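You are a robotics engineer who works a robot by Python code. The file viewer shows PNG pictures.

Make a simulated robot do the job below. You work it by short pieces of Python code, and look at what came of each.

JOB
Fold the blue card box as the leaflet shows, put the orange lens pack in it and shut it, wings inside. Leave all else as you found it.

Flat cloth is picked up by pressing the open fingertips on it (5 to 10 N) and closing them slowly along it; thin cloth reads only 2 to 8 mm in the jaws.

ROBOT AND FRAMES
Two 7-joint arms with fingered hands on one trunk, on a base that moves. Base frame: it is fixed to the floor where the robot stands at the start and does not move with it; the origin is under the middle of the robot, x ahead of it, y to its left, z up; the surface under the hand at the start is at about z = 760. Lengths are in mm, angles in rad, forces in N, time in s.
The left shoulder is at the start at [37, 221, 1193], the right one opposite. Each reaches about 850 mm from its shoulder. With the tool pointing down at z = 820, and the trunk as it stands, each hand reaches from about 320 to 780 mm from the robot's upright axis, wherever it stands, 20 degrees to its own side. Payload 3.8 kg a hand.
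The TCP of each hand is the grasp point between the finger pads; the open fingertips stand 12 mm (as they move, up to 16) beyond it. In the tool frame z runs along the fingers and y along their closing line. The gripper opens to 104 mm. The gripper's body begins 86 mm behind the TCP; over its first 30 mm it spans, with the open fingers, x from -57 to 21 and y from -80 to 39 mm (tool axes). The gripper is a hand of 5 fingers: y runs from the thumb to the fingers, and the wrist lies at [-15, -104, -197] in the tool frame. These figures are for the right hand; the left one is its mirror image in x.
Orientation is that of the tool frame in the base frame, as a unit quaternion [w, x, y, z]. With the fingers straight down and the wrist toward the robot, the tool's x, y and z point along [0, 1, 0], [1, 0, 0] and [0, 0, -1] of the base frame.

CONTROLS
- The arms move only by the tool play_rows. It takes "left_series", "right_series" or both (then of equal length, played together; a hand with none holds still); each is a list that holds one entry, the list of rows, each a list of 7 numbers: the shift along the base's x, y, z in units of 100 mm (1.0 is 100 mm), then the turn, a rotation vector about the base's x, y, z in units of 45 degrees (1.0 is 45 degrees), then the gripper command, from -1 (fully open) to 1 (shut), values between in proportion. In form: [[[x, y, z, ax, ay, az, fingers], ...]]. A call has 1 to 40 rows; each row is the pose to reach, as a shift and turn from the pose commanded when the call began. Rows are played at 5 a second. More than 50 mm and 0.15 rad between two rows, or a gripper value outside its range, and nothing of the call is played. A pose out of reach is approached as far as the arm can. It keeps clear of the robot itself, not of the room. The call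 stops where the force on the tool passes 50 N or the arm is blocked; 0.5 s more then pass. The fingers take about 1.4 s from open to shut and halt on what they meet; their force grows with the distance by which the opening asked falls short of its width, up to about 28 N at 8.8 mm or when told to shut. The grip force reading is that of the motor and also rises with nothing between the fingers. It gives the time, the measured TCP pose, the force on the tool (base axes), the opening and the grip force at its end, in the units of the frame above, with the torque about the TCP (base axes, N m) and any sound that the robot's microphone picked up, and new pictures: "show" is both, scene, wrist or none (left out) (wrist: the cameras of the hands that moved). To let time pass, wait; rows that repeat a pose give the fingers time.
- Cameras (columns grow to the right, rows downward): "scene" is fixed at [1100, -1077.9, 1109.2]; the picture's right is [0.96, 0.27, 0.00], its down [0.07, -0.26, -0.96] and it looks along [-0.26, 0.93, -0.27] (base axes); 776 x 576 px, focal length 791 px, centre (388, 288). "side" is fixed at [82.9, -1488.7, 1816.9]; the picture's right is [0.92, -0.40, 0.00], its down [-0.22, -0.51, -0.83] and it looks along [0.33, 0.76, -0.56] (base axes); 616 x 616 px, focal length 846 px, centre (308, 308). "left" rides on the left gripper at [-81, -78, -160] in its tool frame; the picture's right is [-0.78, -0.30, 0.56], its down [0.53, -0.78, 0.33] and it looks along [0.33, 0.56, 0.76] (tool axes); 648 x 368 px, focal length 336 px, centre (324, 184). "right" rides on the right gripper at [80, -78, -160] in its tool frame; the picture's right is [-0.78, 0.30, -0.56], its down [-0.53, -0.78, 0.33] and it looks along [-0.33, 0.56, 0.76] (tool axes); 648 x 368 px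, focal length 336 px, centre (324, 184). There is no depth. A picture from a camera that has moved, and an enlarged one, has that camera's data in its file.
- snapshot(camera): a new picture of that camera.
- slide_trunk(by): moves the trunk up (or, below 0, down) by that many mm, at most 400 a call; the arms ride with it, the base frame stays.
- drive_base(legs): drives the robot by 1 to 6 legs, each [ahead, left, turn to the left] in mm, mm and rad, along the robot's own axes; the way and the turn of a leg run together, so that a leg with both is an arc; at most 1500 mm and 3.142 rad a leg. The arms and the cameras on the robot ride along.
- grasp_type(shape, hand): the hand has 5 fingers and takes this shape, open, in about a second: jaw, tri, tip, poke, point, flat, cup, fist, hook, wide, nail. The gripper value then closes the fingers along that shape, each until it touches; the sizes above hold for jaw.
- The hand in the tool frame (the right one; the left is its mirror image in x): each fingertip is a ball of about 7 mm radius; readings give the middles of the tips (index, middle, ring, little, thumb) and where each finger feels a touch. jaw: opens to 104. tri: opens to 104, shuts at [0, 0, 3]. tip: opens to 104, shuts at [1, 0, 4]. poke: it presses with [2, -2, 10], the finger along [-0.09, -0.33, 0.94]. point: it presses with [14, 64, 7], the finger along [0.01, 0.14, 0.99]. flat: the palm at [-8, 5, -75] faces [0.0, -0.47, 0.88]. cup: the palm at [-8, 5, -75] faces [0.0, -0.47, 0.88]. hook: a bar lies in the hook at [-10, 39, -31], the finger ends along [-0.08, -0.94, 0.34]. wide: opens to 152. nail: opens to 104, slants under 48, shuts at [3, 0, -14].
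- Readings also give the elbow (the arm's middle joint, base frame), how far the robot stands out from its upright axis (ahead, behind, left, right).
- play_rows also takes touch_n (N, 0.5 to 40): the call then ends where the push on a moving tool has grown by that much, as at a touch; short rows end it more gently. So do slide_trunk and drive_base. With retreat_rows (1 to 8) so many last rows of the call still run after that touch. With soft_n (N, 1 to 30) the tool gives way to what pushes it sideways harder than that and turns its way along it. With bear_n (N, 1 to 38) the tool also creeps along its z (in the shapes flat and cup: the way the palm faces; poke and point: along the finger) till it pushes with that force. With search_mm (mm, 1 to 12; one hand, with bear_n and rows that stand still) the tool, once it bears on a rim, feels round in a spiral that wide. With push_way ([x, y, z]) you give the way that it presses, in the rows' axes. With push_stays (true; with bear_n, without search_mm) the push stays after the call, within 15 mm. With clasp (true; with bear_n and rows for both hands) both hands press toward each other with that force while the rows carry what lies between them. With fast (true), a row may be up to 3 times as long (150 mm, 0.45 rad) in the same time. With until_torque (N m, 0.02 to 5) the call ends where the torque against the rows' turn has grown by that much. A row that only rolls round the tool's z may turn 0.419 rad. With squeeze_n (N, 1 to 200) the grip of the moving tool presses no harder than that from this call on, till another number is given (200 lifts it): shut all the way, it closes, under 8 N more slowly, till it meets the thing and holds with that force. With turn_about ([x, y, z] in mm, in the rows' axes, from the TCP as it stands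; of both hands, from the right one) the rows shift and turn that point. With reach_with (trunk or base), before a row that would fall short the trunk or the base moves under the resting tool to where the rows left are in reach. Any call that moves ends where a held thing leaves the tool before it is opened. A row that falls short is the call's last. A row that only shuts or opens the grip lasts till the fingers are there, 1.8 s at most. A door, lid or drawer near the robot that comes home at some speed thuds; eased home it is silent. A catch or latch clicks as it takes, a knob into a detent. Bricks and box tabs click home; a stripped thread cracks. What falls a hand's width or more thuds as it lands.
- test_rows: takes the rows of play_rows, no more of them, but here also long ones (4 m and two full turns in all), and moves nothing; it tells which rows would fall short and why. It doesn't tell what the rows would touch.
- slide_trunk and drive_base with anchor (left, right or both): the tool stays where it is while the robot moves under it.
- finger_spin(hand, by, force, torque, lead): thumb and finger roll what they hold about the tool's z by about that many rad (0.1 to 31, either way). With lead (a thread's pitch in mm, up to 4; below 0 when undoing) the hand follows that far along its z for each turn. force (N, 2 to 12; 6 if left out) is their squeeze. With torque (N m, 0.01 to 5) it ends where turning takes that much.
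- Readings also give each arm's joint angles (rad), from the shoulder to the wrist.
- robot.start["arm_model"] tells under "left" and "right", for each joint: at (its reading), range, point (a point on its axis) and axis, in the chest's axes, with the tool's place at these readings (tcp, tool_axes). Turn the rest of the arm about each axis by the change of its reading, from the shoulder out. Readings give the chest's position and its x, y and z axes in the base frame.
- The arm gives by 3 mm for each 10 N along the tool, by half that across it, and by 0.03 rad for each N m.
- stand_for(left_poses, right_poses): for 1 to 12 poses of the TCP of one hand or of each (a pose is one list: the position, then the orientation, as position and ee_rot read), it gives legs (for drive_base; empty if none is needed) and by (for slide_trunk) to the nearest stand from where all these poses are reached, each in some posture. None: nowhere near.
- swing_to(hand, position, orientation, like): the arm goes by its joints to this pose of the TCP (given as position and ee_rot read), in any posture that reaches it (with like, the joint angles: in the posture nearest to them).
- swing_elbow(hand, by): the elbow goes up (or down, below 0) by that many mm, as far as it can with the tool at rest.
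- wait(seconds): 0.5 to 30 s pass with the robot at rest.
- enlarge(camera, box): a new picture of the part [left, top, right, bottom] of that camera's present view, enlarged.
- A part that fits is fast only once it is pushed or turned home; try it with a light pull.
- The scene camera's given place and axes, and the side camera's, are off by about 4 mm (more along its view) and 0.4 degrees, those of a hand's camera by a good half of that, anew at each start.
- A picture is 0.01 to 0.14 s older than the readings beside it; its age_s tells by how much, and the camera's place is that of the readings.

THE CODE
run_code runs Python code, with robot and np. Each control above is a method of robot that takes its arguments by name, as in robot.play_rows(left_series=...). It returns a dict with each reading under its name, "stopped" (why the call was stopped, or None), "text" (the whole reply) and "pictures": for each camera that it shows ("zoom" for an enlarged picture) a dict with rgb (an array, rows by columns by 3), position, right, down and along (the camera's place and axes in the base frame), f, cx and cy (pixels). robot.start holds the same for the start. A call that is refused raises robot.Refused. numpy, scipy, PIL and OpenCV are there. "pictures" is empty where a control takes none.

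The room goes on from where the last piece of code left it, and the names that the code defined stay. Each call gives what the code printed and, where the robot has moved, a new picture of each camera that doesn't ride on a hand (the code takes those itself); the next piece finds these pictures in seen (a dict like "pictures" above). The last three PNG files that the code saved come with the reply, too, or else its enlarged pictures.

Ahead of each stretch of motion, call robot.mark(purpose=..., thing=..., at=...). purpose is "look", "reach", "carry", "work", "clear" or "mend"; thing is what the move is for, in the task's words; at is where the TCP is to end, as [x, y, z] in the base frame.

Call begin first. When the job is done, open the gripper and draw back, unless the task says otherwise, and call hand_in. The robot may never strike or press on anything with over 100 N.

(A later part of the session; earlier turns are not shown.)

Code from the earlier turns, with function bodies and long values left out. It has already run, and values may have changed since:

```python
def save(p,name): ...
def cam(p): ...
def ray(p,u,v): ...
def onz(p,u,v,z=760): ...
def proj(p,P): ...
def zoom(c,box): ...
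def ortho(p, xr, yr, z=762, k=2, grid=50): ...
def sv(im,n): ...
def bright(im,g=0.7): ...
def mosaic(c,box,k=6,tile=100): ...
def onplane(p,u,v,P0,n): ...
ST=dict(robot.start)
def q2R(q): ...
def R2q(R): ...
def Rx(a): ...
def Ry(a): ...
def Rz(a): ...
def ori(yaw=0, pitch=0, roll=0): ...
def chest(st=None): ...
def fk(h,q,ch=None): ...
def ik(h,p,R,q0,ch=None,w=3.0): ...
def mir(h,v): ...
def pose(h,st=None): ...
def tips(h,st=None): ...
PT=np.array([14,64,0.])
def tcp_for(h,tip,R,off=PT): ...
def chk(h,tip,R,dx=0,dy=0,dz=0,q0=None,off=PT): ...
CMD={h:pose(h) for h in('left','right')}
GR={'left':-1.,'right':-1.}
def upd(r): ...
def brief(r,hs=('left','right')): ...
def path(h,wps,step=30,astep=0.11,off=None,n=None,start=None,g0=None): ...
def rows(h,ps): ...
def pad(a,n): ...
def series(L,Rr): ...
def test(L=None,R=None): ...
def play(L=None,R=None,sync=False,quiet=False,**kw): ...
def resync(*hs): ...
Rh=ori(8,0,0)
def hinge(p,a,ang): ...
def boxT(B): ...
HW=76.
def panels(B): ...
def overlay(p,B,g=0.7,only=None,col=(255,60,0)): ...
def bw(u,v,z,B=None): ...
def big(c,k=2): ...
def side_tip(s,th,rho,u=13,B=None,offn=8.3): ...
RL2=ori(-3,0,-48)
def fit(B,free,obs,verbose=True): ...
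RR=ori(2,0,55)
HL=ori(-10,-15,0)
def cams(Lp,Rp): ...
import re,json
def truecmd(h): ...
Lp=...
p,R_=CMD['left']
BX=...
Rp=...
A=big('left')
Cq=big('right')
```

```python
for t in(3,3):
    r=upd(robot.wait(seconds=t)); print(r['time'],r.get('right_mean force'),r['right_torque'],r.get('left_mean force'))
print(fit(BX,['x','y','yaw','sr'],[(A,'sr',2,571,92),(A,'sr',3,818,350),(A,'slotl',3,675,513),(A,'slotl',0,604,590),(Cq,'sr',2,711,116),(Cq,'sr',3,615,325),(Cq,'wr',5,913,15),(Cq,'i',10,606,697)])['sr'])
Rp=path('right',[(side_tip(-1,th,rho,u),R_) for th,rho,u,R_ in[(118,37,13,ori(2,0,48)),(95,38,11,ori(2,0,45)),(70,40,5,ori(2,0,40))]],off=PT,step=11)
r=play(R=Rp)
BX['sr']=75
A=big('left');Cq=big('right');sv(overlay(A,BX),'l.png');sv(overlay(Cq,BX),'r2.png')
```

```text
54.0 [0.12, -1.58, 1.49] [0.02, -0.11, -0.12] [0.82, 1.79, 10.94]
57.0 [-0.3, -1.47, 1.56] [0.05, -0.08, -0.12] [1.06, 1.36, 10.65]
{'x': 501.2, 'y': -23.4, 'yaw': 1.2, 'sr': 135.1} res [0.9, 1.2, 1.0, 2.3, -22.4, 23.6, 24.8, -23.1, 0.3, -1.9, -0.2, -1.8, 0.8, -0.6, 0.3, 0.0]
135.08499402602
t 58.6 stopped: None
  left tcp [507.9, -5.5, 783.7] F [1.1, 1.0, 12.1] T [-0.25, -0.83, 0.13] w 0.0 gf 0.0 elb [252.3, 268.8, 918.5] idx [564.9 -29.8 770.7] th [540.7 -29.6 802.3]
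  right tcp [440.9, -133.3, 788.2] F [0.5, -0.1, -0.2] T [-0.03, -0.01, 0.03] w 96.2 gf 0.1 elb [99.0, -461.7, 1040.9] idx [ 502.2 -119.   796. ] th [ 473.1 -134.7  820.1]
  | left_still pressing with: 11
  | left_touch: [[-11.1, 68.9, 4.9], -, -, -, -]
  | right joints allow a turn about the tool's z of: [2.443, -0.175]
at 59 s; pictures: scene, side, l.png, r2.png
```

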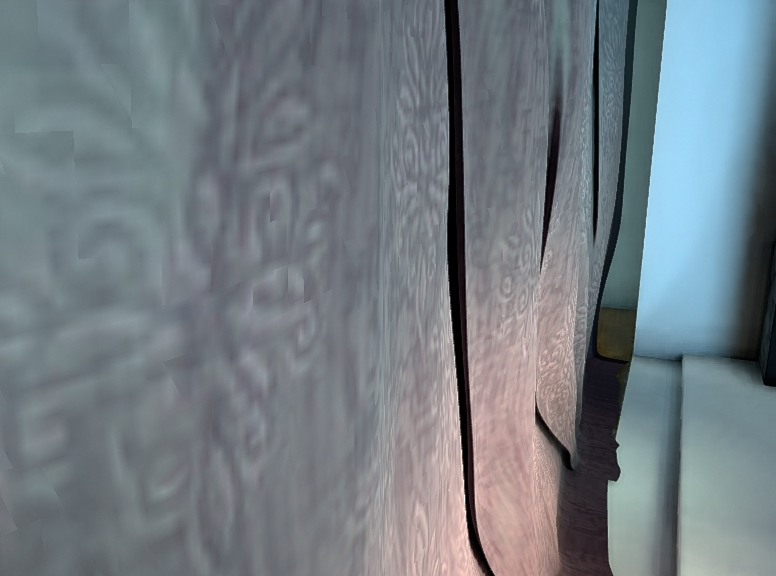

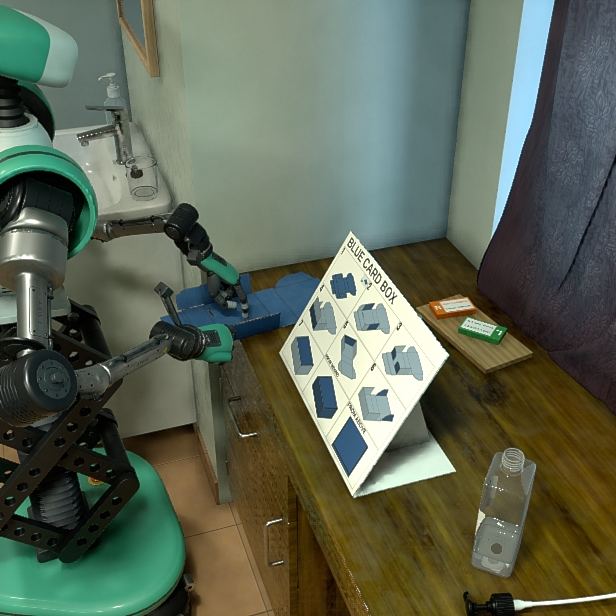

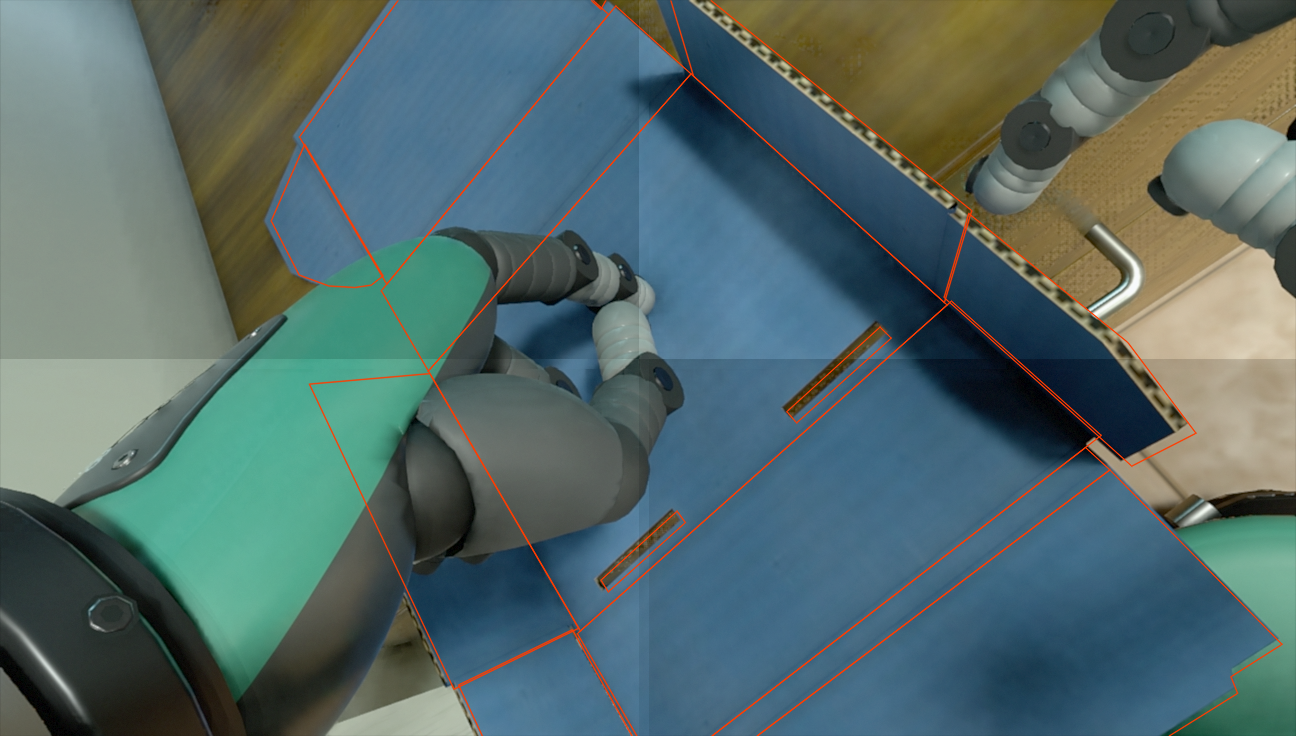

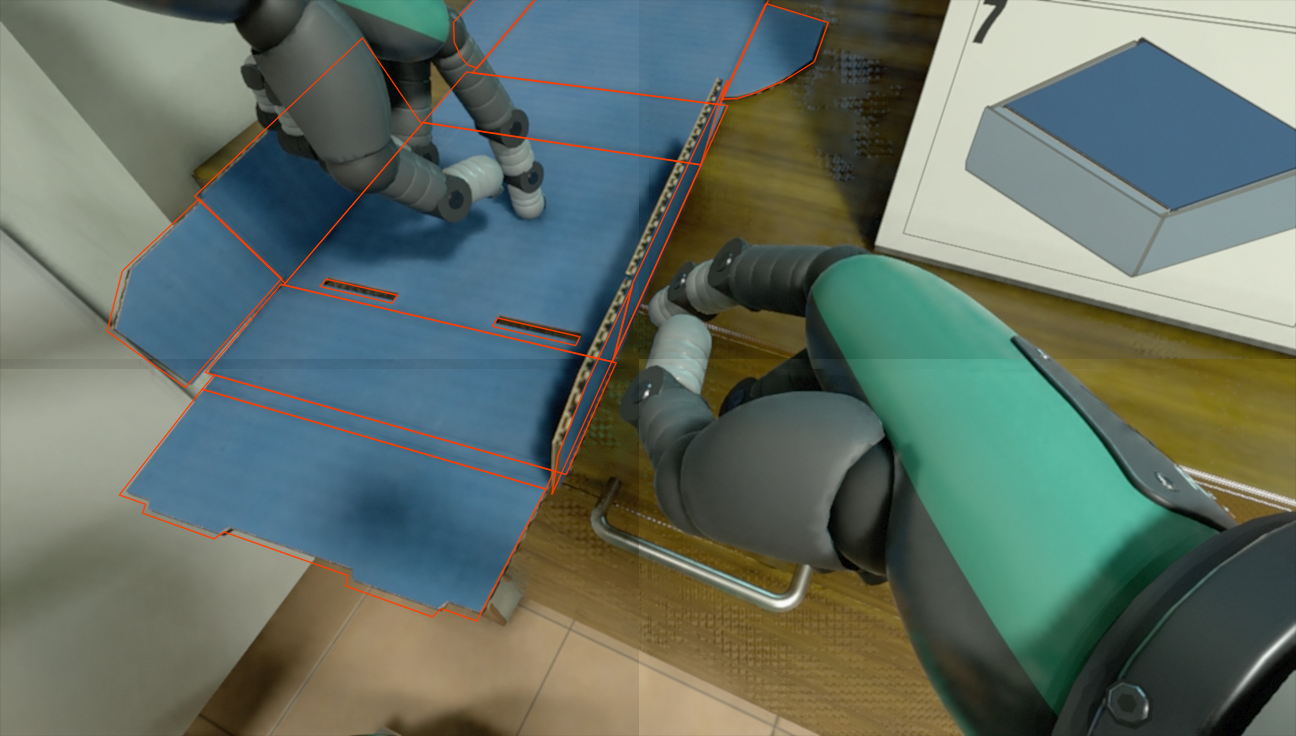

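```python
BX=fit(BX,['x','y','yaw','sr','er','sl','el'],[(A,'sr',3,956,205),(A,'er',3,1181,426),(A,'er',2,1110,335),(A,'er',4,1123,459),(A,'slotl',2,675,512),(A,'slotl',1,596,583),(A,'slotr',2,877,322),(A,'slotr',1,783,408),(Cq,'sr',2,720,79),(Cq,'sr',3,629,272),(Cq,'wr',5,826,22),(Cq,'i',10,480,613),(Cq,'i',1,127,493),(Cq,'el',3,112,330),(Cq,'el',4,190,386),(Cq,'sl',3,198,197)])
print(ST['right_joint angles'])
```

```text
{'x': 501.0, 'y': -23.6, 'yaw': 1.7, 'sr': 77.5, 'er': 0.5, 'sl': 73.0, 'el': 0.1} res [0.4, 1.0, 0.1, 0.6, 0.3, 1.0, 0.6, -0.0, -24.7, 21.6, 25.1, -23.8, -0.3, -0.0, 0.3, -0.3, 0.8, -1.6, 0.1, 1.4, -0.6, -1.2, 0.8, 0.9, -1.5, 0.3, 0.2, 0.2, -0.2, 0.3, -0.3, -0.8]
[-0.499, 0.995, -0.223, 2.246, 0.726, -0.412, 0.817]
at 59 s; pictures: none, as the robot has not moved
```

```python
def ear_tip(s,e,along,rho,wall,offn=8.3,B=None):
    T=boxT(B or BX)@hinge([0,s*HW,0],[s,0,0],wall)@hinge([1.5,0,0],[0,1,0],e)
    return (T@[1.5-along,s*(HW+rho),-offn,1])[:3]
robot.mark(purpose='work',thing='right ear of the blue card box',at=[470,-85,790])
w0=77.5
wps=[(bw(-25,-104,28),ori(2,0,38)),(ear_tip(-1,0,45,22,w0,13),ori(2,0,35))]
for e,ro,ya in[(15,33,2),(35,31,2),(55,28,1),(75,24,0),(95,19,-2),(115,14,-4),(132,10,-6)]:
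    wps.append((ear_tip(-1,e,45,22,w0+10*np.cos(np.radians(e))),ori(ya,0,ro)))
Rp=path('right',wps,off=PT,step=10)
print(len(Rp),cams([(CMD['left'][0],CMD['left'][1],-1)],Rp))
test(R=Rp)
```

```text
17 [79. 85. 91. 94. 94. 89. 81. 73. 65. 55. 46. 36. 28. 21. 18.  9. -1.]
every row is in reach
right fingertips at the last pose, as now bent (base frame): [[525.0, -68.0, 795.0], [454.0, -95.0, 848.0], [450.0, -110.0, 851.0], [449.0, -123.0, 853.0], [495.0, -66.0, 823.0]]
at 59 s; pictures: scene, side
```

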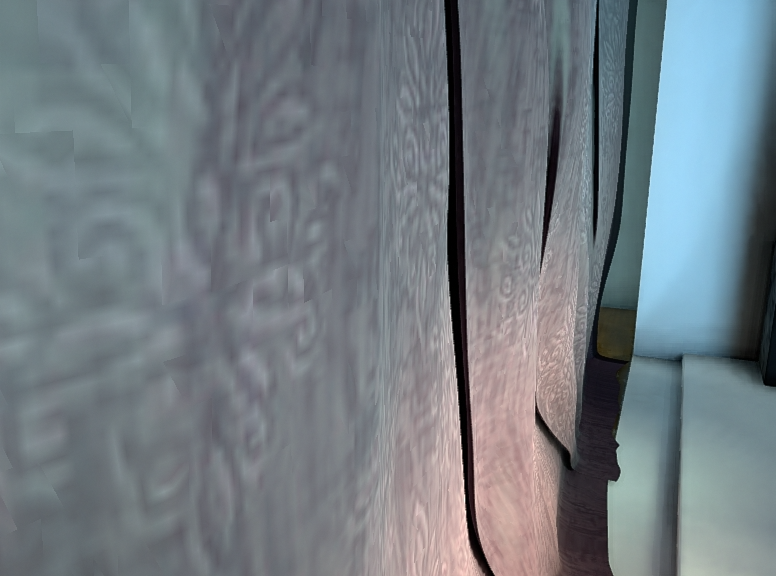

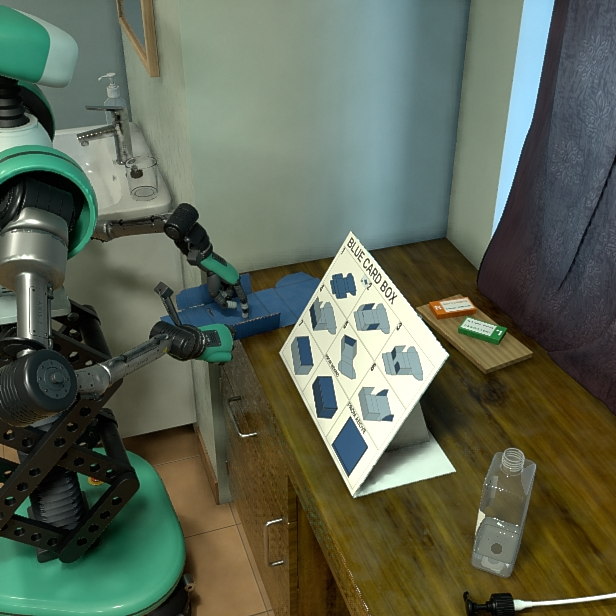

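```python
wps=[(bw(-25,-104,28),ori(2,0,38)),(ear_tip(-1,0,45,22,w0,13),ori(2,0,36))]
for e,pi,ro in[(15,0,35),(35,2,34),(55,4,33),(75,6,32),(95,8,30),(115,10,28),(132,12,27)]:
    wps.append((ear_tip(-1,e,45,23,w0+10*np.cos(np.radians(e))),ori(3,pi,ro)))
Rp=path('right',wps,off=PT,step=10)
print(len(Rp),cams([(CMD['left'][0],CMD['left'][1],-1)],Rp))
r=play(R=Rp[:10])
A=big('left');Cq=big('right');sv(bright(A['rgb']),'l.png');sv(bright(Cq['rgb']),'r2.png')
```

```text
17 [79. 85. 91. 94. 94. 89. 81. 73. 65. 55. 46. 36. 28. 21. 18. 19. 25.]
t 61.1 stopped: None
  left tcp [508.4, -5.5, 783.6] F [-0.5, 2.2, 11.4] T [-0.23, -0.77, 0.15] w 95.9 gf 0.1 elb [252.3, 268.8, 918.5] idx [565.3 -29.9 770.5] th [541.2 -29.7 802.1]
  right tcp [402.1, -88.2, 778.0] F [1.4, 0.0, 0.4] T [-0.01, 0.04, -0.05] w 0.2 gf 0.1 elb [37.6, -394.3, 1000.6] idx [463.2 -73.9 787.2] th [432.7 -86.5 811.4]
  | left_still pressing with: 11
  | left_touch: [[-10.3, 68.3, 5.2], -, -, -, -]
  | right_touch: [[18.5, 67.6, 5.2], -, -, -, -]
  | right joints allow a turn about the tool's z of: [1.047, -0.524]
at 61 s; pictures: scene, side, l.png, r2.png
```

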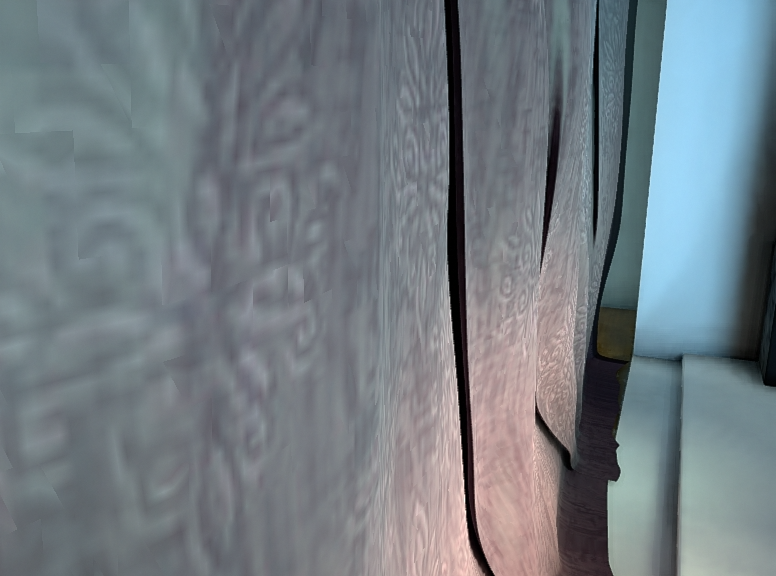

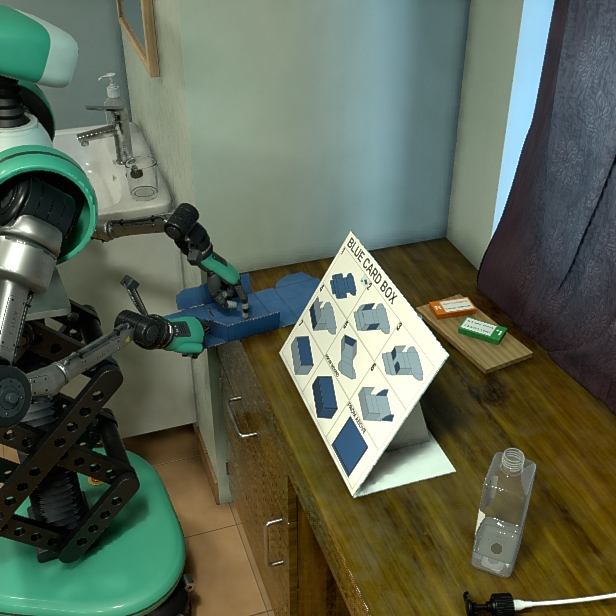

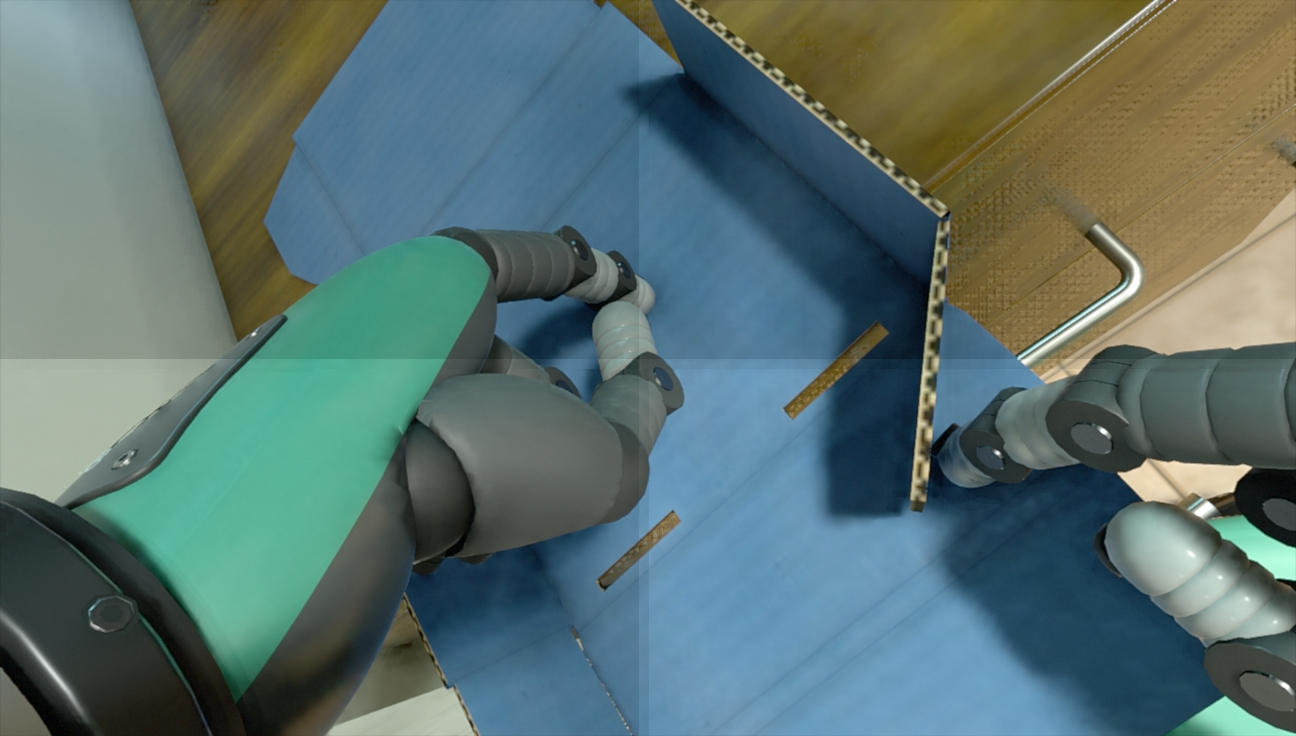

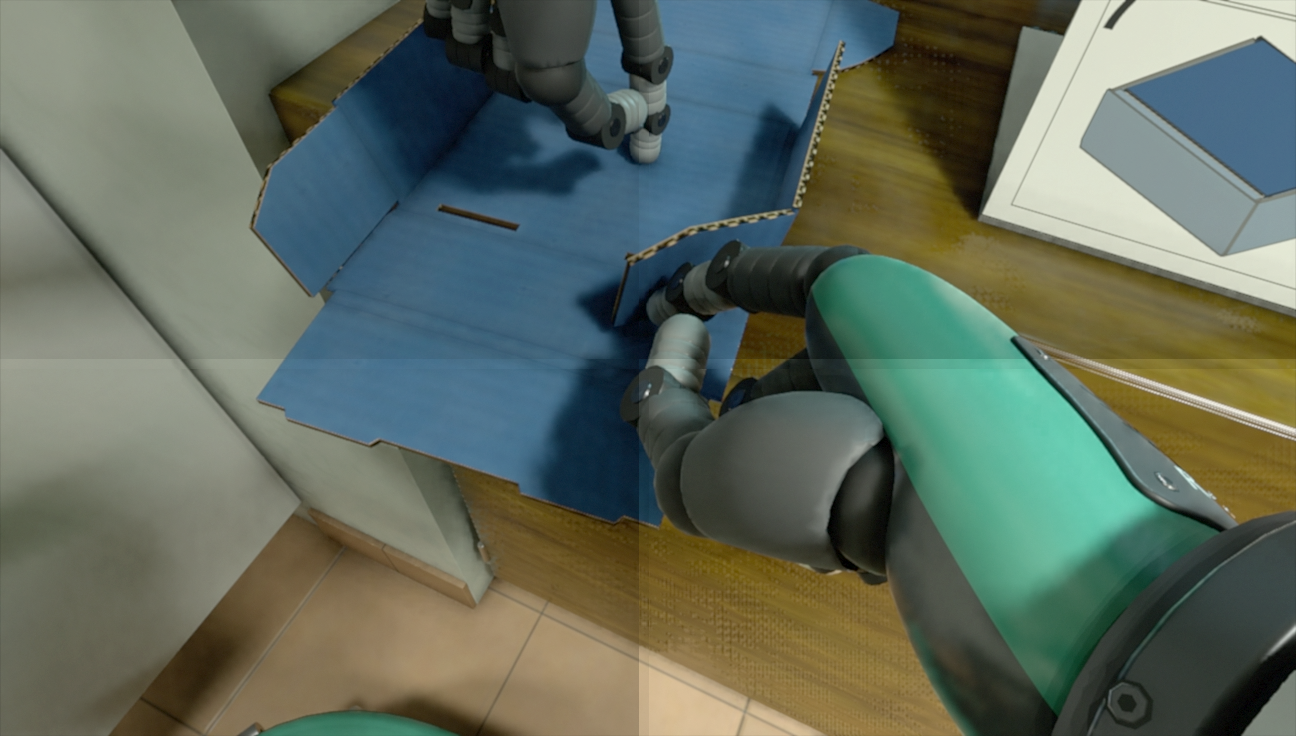

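```python
r=play(R=Rp[10:])
r=upd(robot.wait(seconds=3)); print(r.get('right_mean force'),r['right_torque'])
A=big('left');Cq=big('right')
b=dict(BX,er=130,sr=72)
sv(overlay(A,b),'l.png');sv(overlay(Cq,b),'r2.png')
```

```text
t 63.1 stopped: None
  left tcp [507.7, -5.6, 783.7] F [-0.6, 1.0, 11.9] T [-0.26, -0.73, 0.09] w 0.1 gf 0.1 elb [252.3, 268.8, 918.5] idx [564.6 -30.  770.6] th [540.5 -29.8 802.2]
  right tcp [463.8, -78.5, 780.3] F [-0.4, 0.6, -0.3] T [0.03, -0.04, 0.01] w 96.1 gf 0.1 elb [47.7, -341.5, 956.6] idx [525.1 -68.3 797.8] th [489.8 -75.4 817.3]
  | left_still pressing with: 11
  | left_touch: [[-11.0, 69.4, 4.8], -, -, -, -]
  | right_touch: [[10.9, 69.8, -4.4], -, -, -, -]
  | right joints allow a turn about the tool's z of: [0.524, -0.873]
[-0.26, 0.12, 0.22] [0.0, -0.03, 0.03]
at 66 s; pictures: scene, side, l.png, r2.png
```

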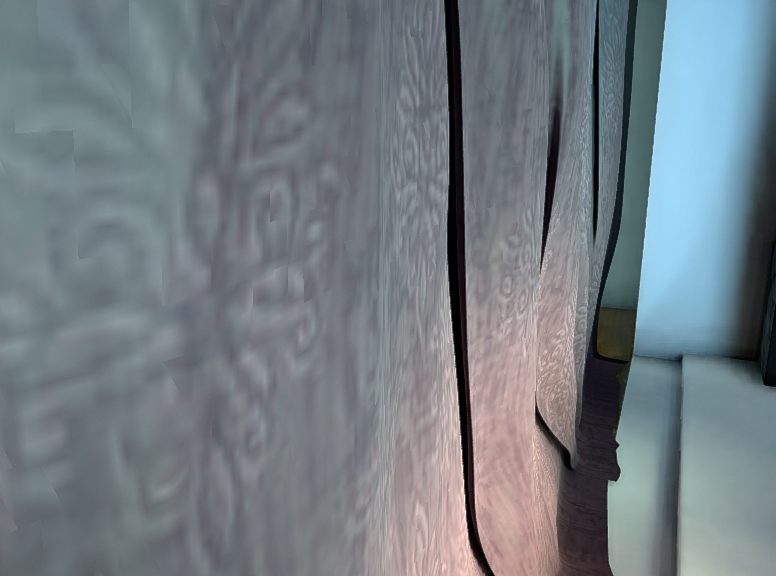

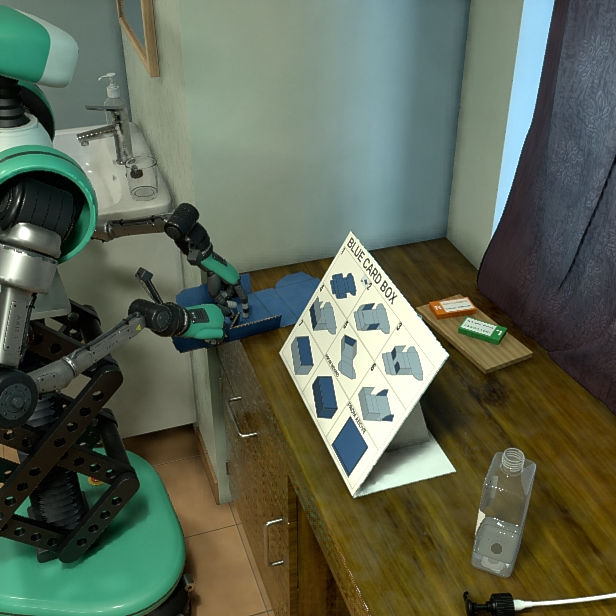

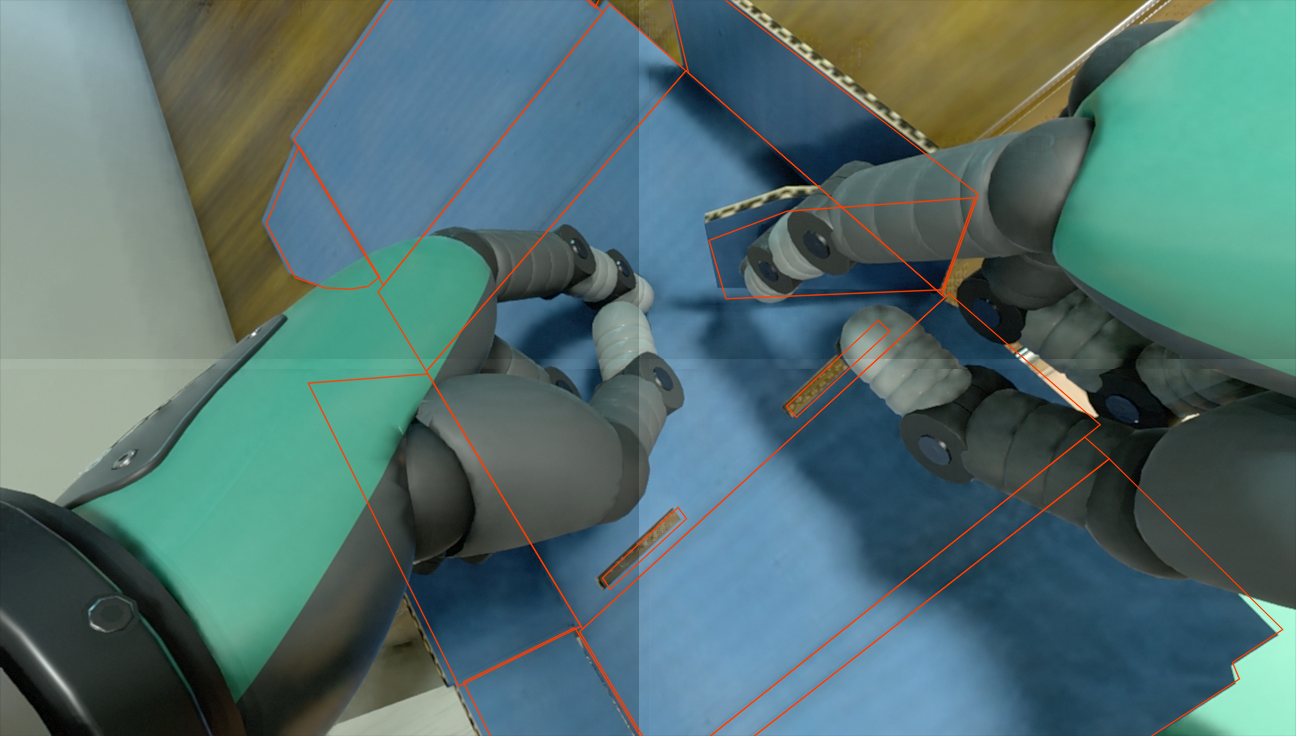

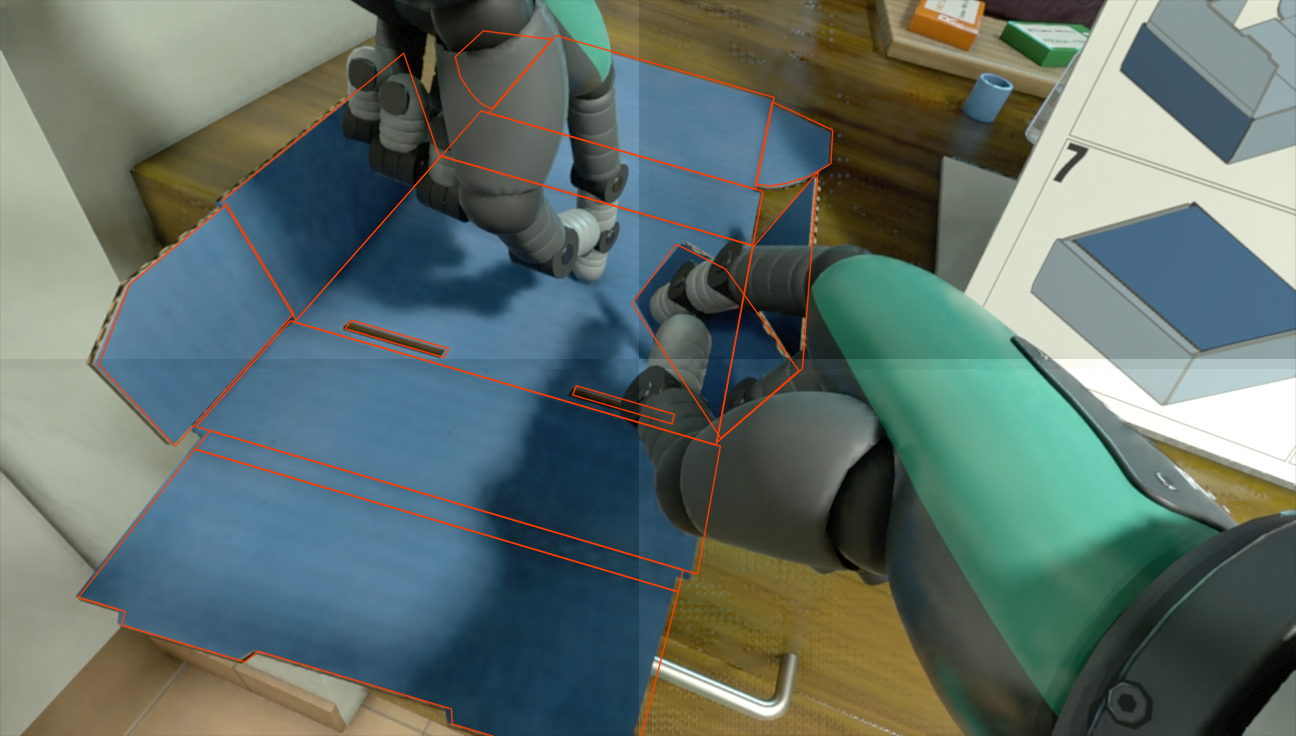

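```python
def seg(a,b,r1,r2,n):
    return [(*(np.array(a)+(np.array(b)-np.array(a))*t),r1+(r2-r1)*t) for t in np.linspace(0,1,n)]
BODY=[(80,-78,-160,28),(88,-92,-175,22),(45,-78,-160,14),(-15,-104,-197,40),(10,-104,-197,36),(-40,-104,-197,36),(-15,-85,-170,42),(-15,-66,-146,42)]
for x in(2,-15,-34): BODY+=seg((x,-45,-118),(x*1.15,18,-84),19,15,4)
def hand_sph(shape,g=-1):
    S=list(BODY)
    if shape=='point':
        S+=seg((8,28,-72),(12,54,-34),11,10,3)+seg((12,54,-34),(14,63,0),10,7.5,4)
        S+=seg((10,-35,-85),(16,-25,-40),17,14,3)+seg((16,-25,-40),(18,10,-25),12,11,3)+[(18,31,-27,9)]
        for x,dz in((-10,0),(-26,-4),(-42,-10)):
            S+=seg((x,25,-72+dz),(x,20,-24+dz),11,10,3)+seg((x,20,-24+dz),(x,-4,-32+dz),10,9,2)+[(x,-8,-58+dz/2,8)]
    else:
        d=(118-51.5*(g+1))/2
        for x,z in((6,4),(-11,4),(-28,0),(-43,-16)):
            k=np.array((x,26,-72+min(z,0)*0.5));t=np.array((x,d,z));m=np.array((x,max(d+2,0.55*d+20),z-36))
            S+=seg(k,m,11,10,3)+seg(m,t,10,7.5,4)
        S+=seg((5,-38,-95),(0,-max(d-4,0.4*d+22),-52),17,13,3)+seg((0,-max(d-4,0.4*d+22),-52),(0,-d,2),12,8.5,5)
    return np.array(S,float)
def wsph(h,p,R_,shape,g=-1):
    S=hand_sph(shape,g); return np.c_[p+mir(h,S[:,:3])@R_.T,S[:,3]]
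def arm_sph(h,q,ch=None):
    pts=fk(h,q,ch)[2]
    return np.array(seg(pts[3],pts[5],42,28,9)+[(*pts[3],62)]+seg(pts[1],pts[3],55,42,6))
def poly_d(P,poly):
    # distance of points to a planar convex polygon
    poly=np.array(poly,float);n=np.zeros(3)
    for i in range(len(poly)): n+=np.cross(poly[i]-poly[0],poly[(i+1)%len(poly)]-poly[0])
    n/=np.linalg.norm(n);dz=(P-poly[0])@n;ins=np.ones(len(P),bool);de=np.full(len(P),1e9)
    for i in range(len(poly)):
        a=poly[i];b=poly[(i+1)%len(poly)];e=b-a
        ins&=np.cross(e,P-a)@n>=-1e-6
        t=np.clip((P-a)@e/(e@e),0,1);de=np.minimum(de,np.linalg.norm(P-a-t[:,None]*e,axis=1))
    return np.where(ins,abs(dz),de)
ENV={'leaflet':[(586,-181,762),(737,-192,1023),(702,-613,1023),(554,-601,762)],
     'wallside':[(526,164,300),(1200,110,300),(1200,110,1600),(526,164,1600)],
     'wallfront':[(526,164,300),(575,760,300),(575,760,1600),(526,164,1600)],
     'desk':[(549,162,760),(1150,114,760),(1100,-900,760),(465,-900,760)]}
def clear(h,ps,shape,B=None,other=None,skip=(),q0=None,ch=None,pr=True):
    q=np.array(ST[h+'_joint angles']) if q0 is None else q0; out={};qs=[]
    for i,(p,R_,g) in enumerate(ps):
        q,e=ik(h,p,R_,q,ch);qs.append(q);H=wsph(h,p,R_,shape,g);S=np.r_[H,arm_sph(h,q,ch)]
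        ds={k:(poly_d(S[:,:3],v)-S[:,3]).min() for k,v in ENV.items()}
        Bi=B[i] if isinstance(B,list) else B
        if Bi:
            for k,v in panels(Bi).items():
                if k.startswith('slot') or k in skip: continue
                if k=='i': v=v[[0,1,10,11]]
                ds['b_'+k]=(poly_d(H[:,:3],v)-H[:,3]-1.3).min()
        if other is not None:
            O=other[min(i,len(other)-1)] if isinstance(other,list) else other
            ds['other']=(np.linalg.norm(S[:,None,:3]-O[None,:,:3],axis=2)-S[:,None,3]-O[None,:,3]).min()
        ds['ikerr']=-e
        for k,v in ds.items():
            if k not in out or v<out[k][0]: out[k]=(round(float(v)),i)
    if pr: print(h,{k:v for k,v in out.items() if v[0]<35 and not(k=='ikerr' and v[0]>-2)},'q',np.round(q,2).tolist(),'elb',fk(h,q,ch)[2][3])
    return [np.r_[wsph(h,p,R_,shape,g),arm_sph(h,q,ch)] for (p,R_,g),q in zip(ps,qs)]
print(truecmd('left'))
CMD['left']=(CMD['left'][0],HL)
HR=ori(40,-33,0)
B1=dict(BX,er=70)
Lp=path('left',[(bw(64,-7,25),HL),(bw(50,20,75),ori(-9,-10,-5)),(bw(0,85,85),ori(-6,-3,-22)),(bw(-12,118,62),ori(-3,0,-34))],off=PT,n=18)
Rp=path('right',[(bw(8,-46,48),ori(3,10,27)),(bw(5,-52,75),ori(6,5,24)),(bw(30,-50,90),ori(15,-8,15)),(bw(75,-15,60),ori(33,-27,4)),(bw(88,-3,28),HR),(bw(88,-3,11),HR)],off=PT,n=18)
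O=clear('left',Lp,'point',B1); O2=clear('right',Rp,'point',B1,O)
test(Lp,Rp)
# the holder after the slide
hp=[(Rp[-1][0]+[52,0,-3],HR,-1)]
OH=clear('right',hp,'point',dict(B1,x=553))
```

```text
[-0.1  1.1 -4.9]
left {'desk': (7, 0), 'b_base': (4, 0), 'b_sl': (27, 16), 'b_el': (26, 17), 'b_er': (29, 0)} q [-0.59, 0.71, -0.14, 2.42, 0.54, -0.72, 0.69] elb [  45.2  408.9 1002.9]
right {'desk': (6, 17), 'b_base': (3, 17), 'b_sr': (22, 17), 'b_er': (4, 0), 'b_b': (26, 17), 'other': (8, 5)} q [0.71, 0.32, -0.82, 1.61, 0.66, -1.74, 0.12] elb [ 346.7 -291.9  975.5]
every row is in reach
left fingertips at the last pose, as now bent (base frame): [[483.0, 95.0, 824.0], [416.0, 151.0, 859.0], [414.0, 166.0, 855.0], [414.0, 178.0, 851.0], [452.0, 108.0, 849.0]]
right fingertips at the last pose, as now bent (base frame): [[587.0, -25.0, 773.0], [583.0, -59.0, 860.0], [593.0, -71.0, 865.0], [602.0, -78.0, 869.0], [576.0, -29.0, 813.0]]
right {'desk': (3, 0), 'b_base': (0, 0), 'b_sr': (20, 0), 'b_b': (25, 0)} q [0.7, 0.1, -0.58, 1.36, 0.42, -1.76, -0.13] elb [ 353.8 -232.1  970.1]
at 66 s; pictures: scene, side
```

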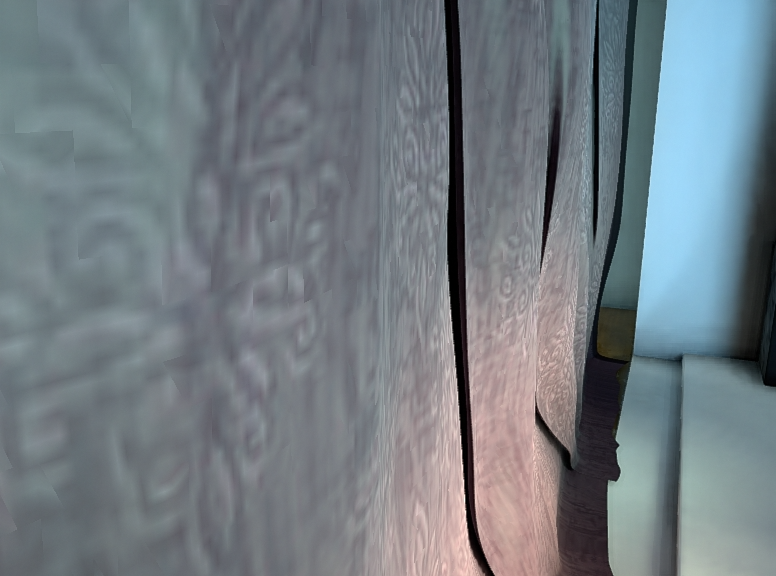

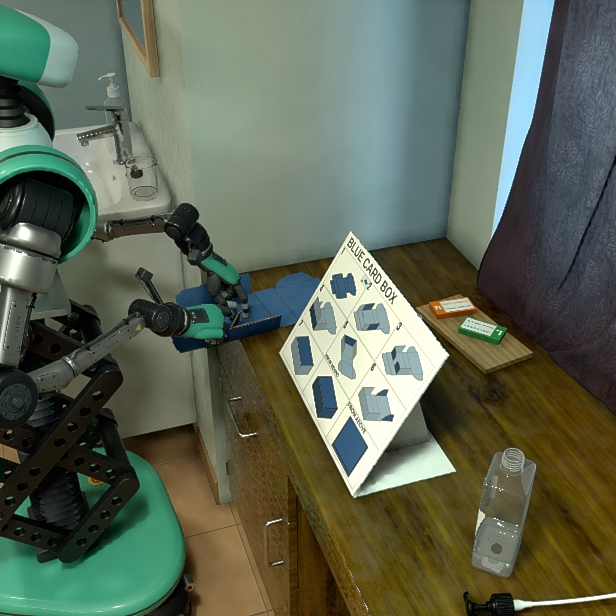

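```python
def g_of(d): return float(np.clip((118-d)/51.5-1,-1,1))
def jaw_pose(F,p,d,v=-8,yaw=0,B=None):
    """F: (u,z) of the fingertips' middles in the box frame; p: pitch; d: distance thumb-fingers"""
    B=B or BX; R_=ori(B['yaw']+yaw,p,0)
    return (bw(F[0],v,F[1],B)-R_@np.array([0,d/2,4.5]),R_,g_of(d))
def frontF(a1,rho=92,o=8.5):
    t=np.radians(a1); return (-rho*np.cos(t)-o*np.sin(t),rho*np.sin(t)-o*np.cos(t))
KEY=[((-112,-16),78,58,0,0),((-97,-16),78,58,0,0)]+[(frontF(a,rho),p,58,a,0) for a,rho,p in[(10,95,78),(25,93,78),(45,92,77),(65,92,75),(80,92,74),(90,91,72)]]
KEY+=[((13.6,89),67,61,90,30),((32,77),46,61,90,60),((41,57),25,55,90,90),((34,39),12,44,90,120),((24.5,28.5),5,34,90,150),((15.5,22),0,25,90,180)]
B2=dict(BX,x=553,er=88,el=88)
Wp=[jaw_pose(F,p,d,B=B2) for F,p,d,a,A_ in KEY]
Bs=[dict(B2,f=a,s=min(A_,95),i=A_-min(A_,95)) for F,p,d,a,A_ in KEY]
for ya,pi,u,v in[(40,-33,88,-3),(40,-33,92,-10),(55,-30,88,-3),(30,-40,90,-10)]:
    Rt=ori(ya,pi,0)
    OH=clear('right',[(tcp_for('right',bw(u,v,7.5,B2),Rt),Rt,-1)]*len(Bs),'point',Bs,skip=('base',))
    o=clear('left',Wp,'jaw',Bs,OH[0],skip=('i',))
```

```text
right {'desk': (3, 13), 'b_sr': (20, 13), 'b_i': (-5, 9), 'b_b': (25, 13)} q [0.7, 0.1, -0.58, 1.36, 0.42, -1.76, -0.13] elb [ 353.8 -231.9  970.2]
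left {'desk': (17, 13), 'b_base': (14, 13), 'b_el': (7, 13), 'b_er': (6, 13), 'b_f': (0, 13), 'b_s': (1, 13), 'other': (-5, 13)} q [0.83, 0.35, -1.37, 1.81, 0.16, -1.5, 1.39] elb [359.5 296.6 989.2]
right {'desk': (3, 13), 'b_sr': (14, 13), 'b_i': (-1, 9), 'b_b': (21, 13)} q [0.71, 0.11, -0.58, 1.35, 0.42, -1.75, -0.14] elb [ 355.5 -234.9  971.7]
left {'desk': (17, 13), 'b_base': (14, 13), 'b_el': (7, 13), 'b_er': (6, 13), 'b_f': (0, 13), 'b_s': (1, 13), 'other': (0, 13)} q [0.83, 0.35, -1.37, 1.81, 0.16, -1.5, 1.39] elb [359.5 296.6 989.2]
right {'desk': (2, 0), 'b_sr': (24, 0), 'b_i': (-2, 9), 'b_b': (25, 13)} q [0.72, 0.14, -0.61, 1.35, 0.5, -1.69, -0.38] elb [ 356.9 -243.8  973.7]
left {'desk': (17, 13), 'b_base': (14, 13), 'b_el': (7, 13), 'b_er': (6, 13), 'b_f': (0, 13), 'b_s': (1, 13), 'other': (4, 13)} q [0.83, 0.35, -1.37, 1.81, 0.16, -1.5, 1.39] elb [359.5 296.6 989.2]
right {'desk': (3, 13), 'b_sr': (15, 0), 'b_i': (1, 9), 'b_b': (22, 0)} q [0.77, 0.02, -0.55, 1.22, 0.35, -1.85, -0.0] elb [ 367.9 -210.1  982.6]
left {'desk': (17, 13), 'b_base': (14, 13), 'b_el': (7, 13), 'b_er': (6, 13), 'b_f': (0, 13), 'b_s': (1, 13), 'other': (-10, 13)} q [0.83, 0.35, -1.37, 1.81, 0.16, -1.5, 1.39] elb [359.5 296.6 989.2]
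at 66 s; pictures: none, as the robot has not moved
```

```python
KEY[-1]=((15.5,22),6,25,90,180);KEY[-2]=((24.5,28.5),8,34,90,150)
Wp=[jaw_pose(F,p,d,v=2,yaw=-4,B=B2) for F,p,d,a,A_ in KEY]
for ya,pi,u,v in[(55,-28,96,-8),(65,-26,94,-3),(70,-22,94,3)]:
    Rt=ori(ya,pi,0)
    OH=clear('right',[(tcp_for('right',bw(u,v,7.5,B2),Rt),Rt,-1)]*len(Bs),'point',Bs,skip=('base',))
    o=clear('left',Wp,'jaw',Bs,OH[0],skip=('i',))
    H=OH[0]; print('leaflet',(poly_d(H[:,:3],ENV['leaflet'])-H[:,3]).min())
```

```text
right {'desk': (2, 0), 'b_sr': (19, 0), 'b_i': (1, 9), 'b_b': (17, 13)} q [0.72, 0.16, -0.59, 1.35, 0.53, -1.66, -0.4] elb [ 356.2 -249.7  973.8]
left {'desk': (15, 13), 'b_base': (14, 13), 'b_sl': (33, 13), 'b_el': (8, 13), 'b_er': (14, 13), 'b_f': (0, 13), 'b_s': (2, 13), 'other': (25, 10)} q [0.89, 0.44, -1.49, 1.89, 0.08, -1.42, 1.46] elb [ 362.9  320.  1002.6]
leaflet 71.18100506117106
right {'desk': (2, 0), 'b_sr': (24, 13), 'b_i': (5, 9), 'b_b': (19, 13)} q [0.73, 0.17, -0.6, 1.32, 0.58, -1.62, -0.58] elb [ 359.5 -251.6  977. ]
left {'desk': (15, 13), 'b_base': (14, 13), 'b_sl': (33, 13), 'b_el': (8, 13), 'b_er': (14, 13), 'b_f': (0, 13), 'b_s': (2, 13), 'other': (27, 10)} q [0.89, 0.44, -1.49, 1.89, 0.08, -1.42, 1.46] elb [ 362.9  320.  1002.6]
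leaflet 67.15062676328205
right {'desk': (2, 0), 'b_sr': (25, 13), 'b_i': (7, 9), 'b_b': (19, 13)} q [0.72, 0.19, -0.59, 1.33, 0.65, -1.57, -0.68] elb [ 356.6 -257.2  975.3]
left {'desk': (15, 13), 'b_base': (14, 13), 'b_sl': (33, 13), 'b_el': (8, 13), 'b_er': (14, 13), 'b_f': (0, 13), 'b_s': (2, 13), 'other': (28, 10)} q [0.89, 0.44, -1.49, 1.89, 0.08, -1.42, 1.46] elb [ 362.9  320.  1002.6]
leaflet 58.47248604568489
at 66 s; pictures: none, as the robot has not moved
```

```python
robot.mark(purpose='clear',thing='right ear of the blue card box',at=[440,-85,830])
Rp=path('right',[(ear_tip(-1,105,45,28,76),ori(3,9,28)),(bw(-8,-48,58),ori(5,5,27)),(bw(0,-62,88),ori(10,-2,24))],off=PT,step=20)
r=play(R=Rp)
robot.mark(purpose='carry',thing='blue card box',at=[560,-6,783])
resync('left');p,R_=CMD['left']
r=play(L=[(p+[a,0,0],R_,-1) for a in[3,10,20,30,40,49,54,53]],bear_n=9,push_way=[0,0,-1])
A=big('left');Cq=big('right')
b=dict(BX,x=552,er=70)
sv(overlay(A,b),'l.png');sv(overlay(Cq,b),'r2.png')
```

```text
t 67.8 stopped: None
  left tcp [509.2, -5.8, 784.3] F [0.3, 1.6, 10.6] T [-0.22, -0.66, 0.09] w 0.0 gf 0.0 elb [254.9, 264.8, 918.8] idx [566.9 -29.7 770.1] th [541.9 -30.  802.8]
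  right tcp [440.4, -110.6, 848.4] F [0.3, 0.2, -0.1] T [0.0, -0.01, 0.05] w 0.2 gf 0.0 elb [116.0, -430.3, 994.1] idx [500.1 -85.3 850.8] th [471.8 -98.  878.6]
  | left_still pressing with: 11
  | left_touch: [[-10.1, 69.2, 5.1], -, -, -, -]
  | right joints allow a turn about the tool's z of: [1.047, -3.84]
t 69.9 stopped: None
  left tcp [560.5, -7.7, 783.3] F [-1.9, 0.5, 8.2] T [-0.22, -0.42, -0.06] w 0.0 gf 0.1 elb [286.8, 250.8, 928.7] idx [620.4 -33.3 769.2] th [593.3 -32.1 801.4]
  right tcp [440.6, -110.6, 848.3] F [0.2, -0.2, -0.1] T [-0.01, 0.01, 0.03] w 0.2 gf 0.1 elb [116.0, -430.3, 994.1] idx [500.3 -85.3 850.7] th [471.9 -97.9 878.6]
  | left_touch: [[-10.8, 70.5, 4.4], -, -, -, -]
  | left joints allow a turn about the tool's z of: [2.269, -1.047]
at 70 s; pictures: scene, side, l.png, r2.png
```

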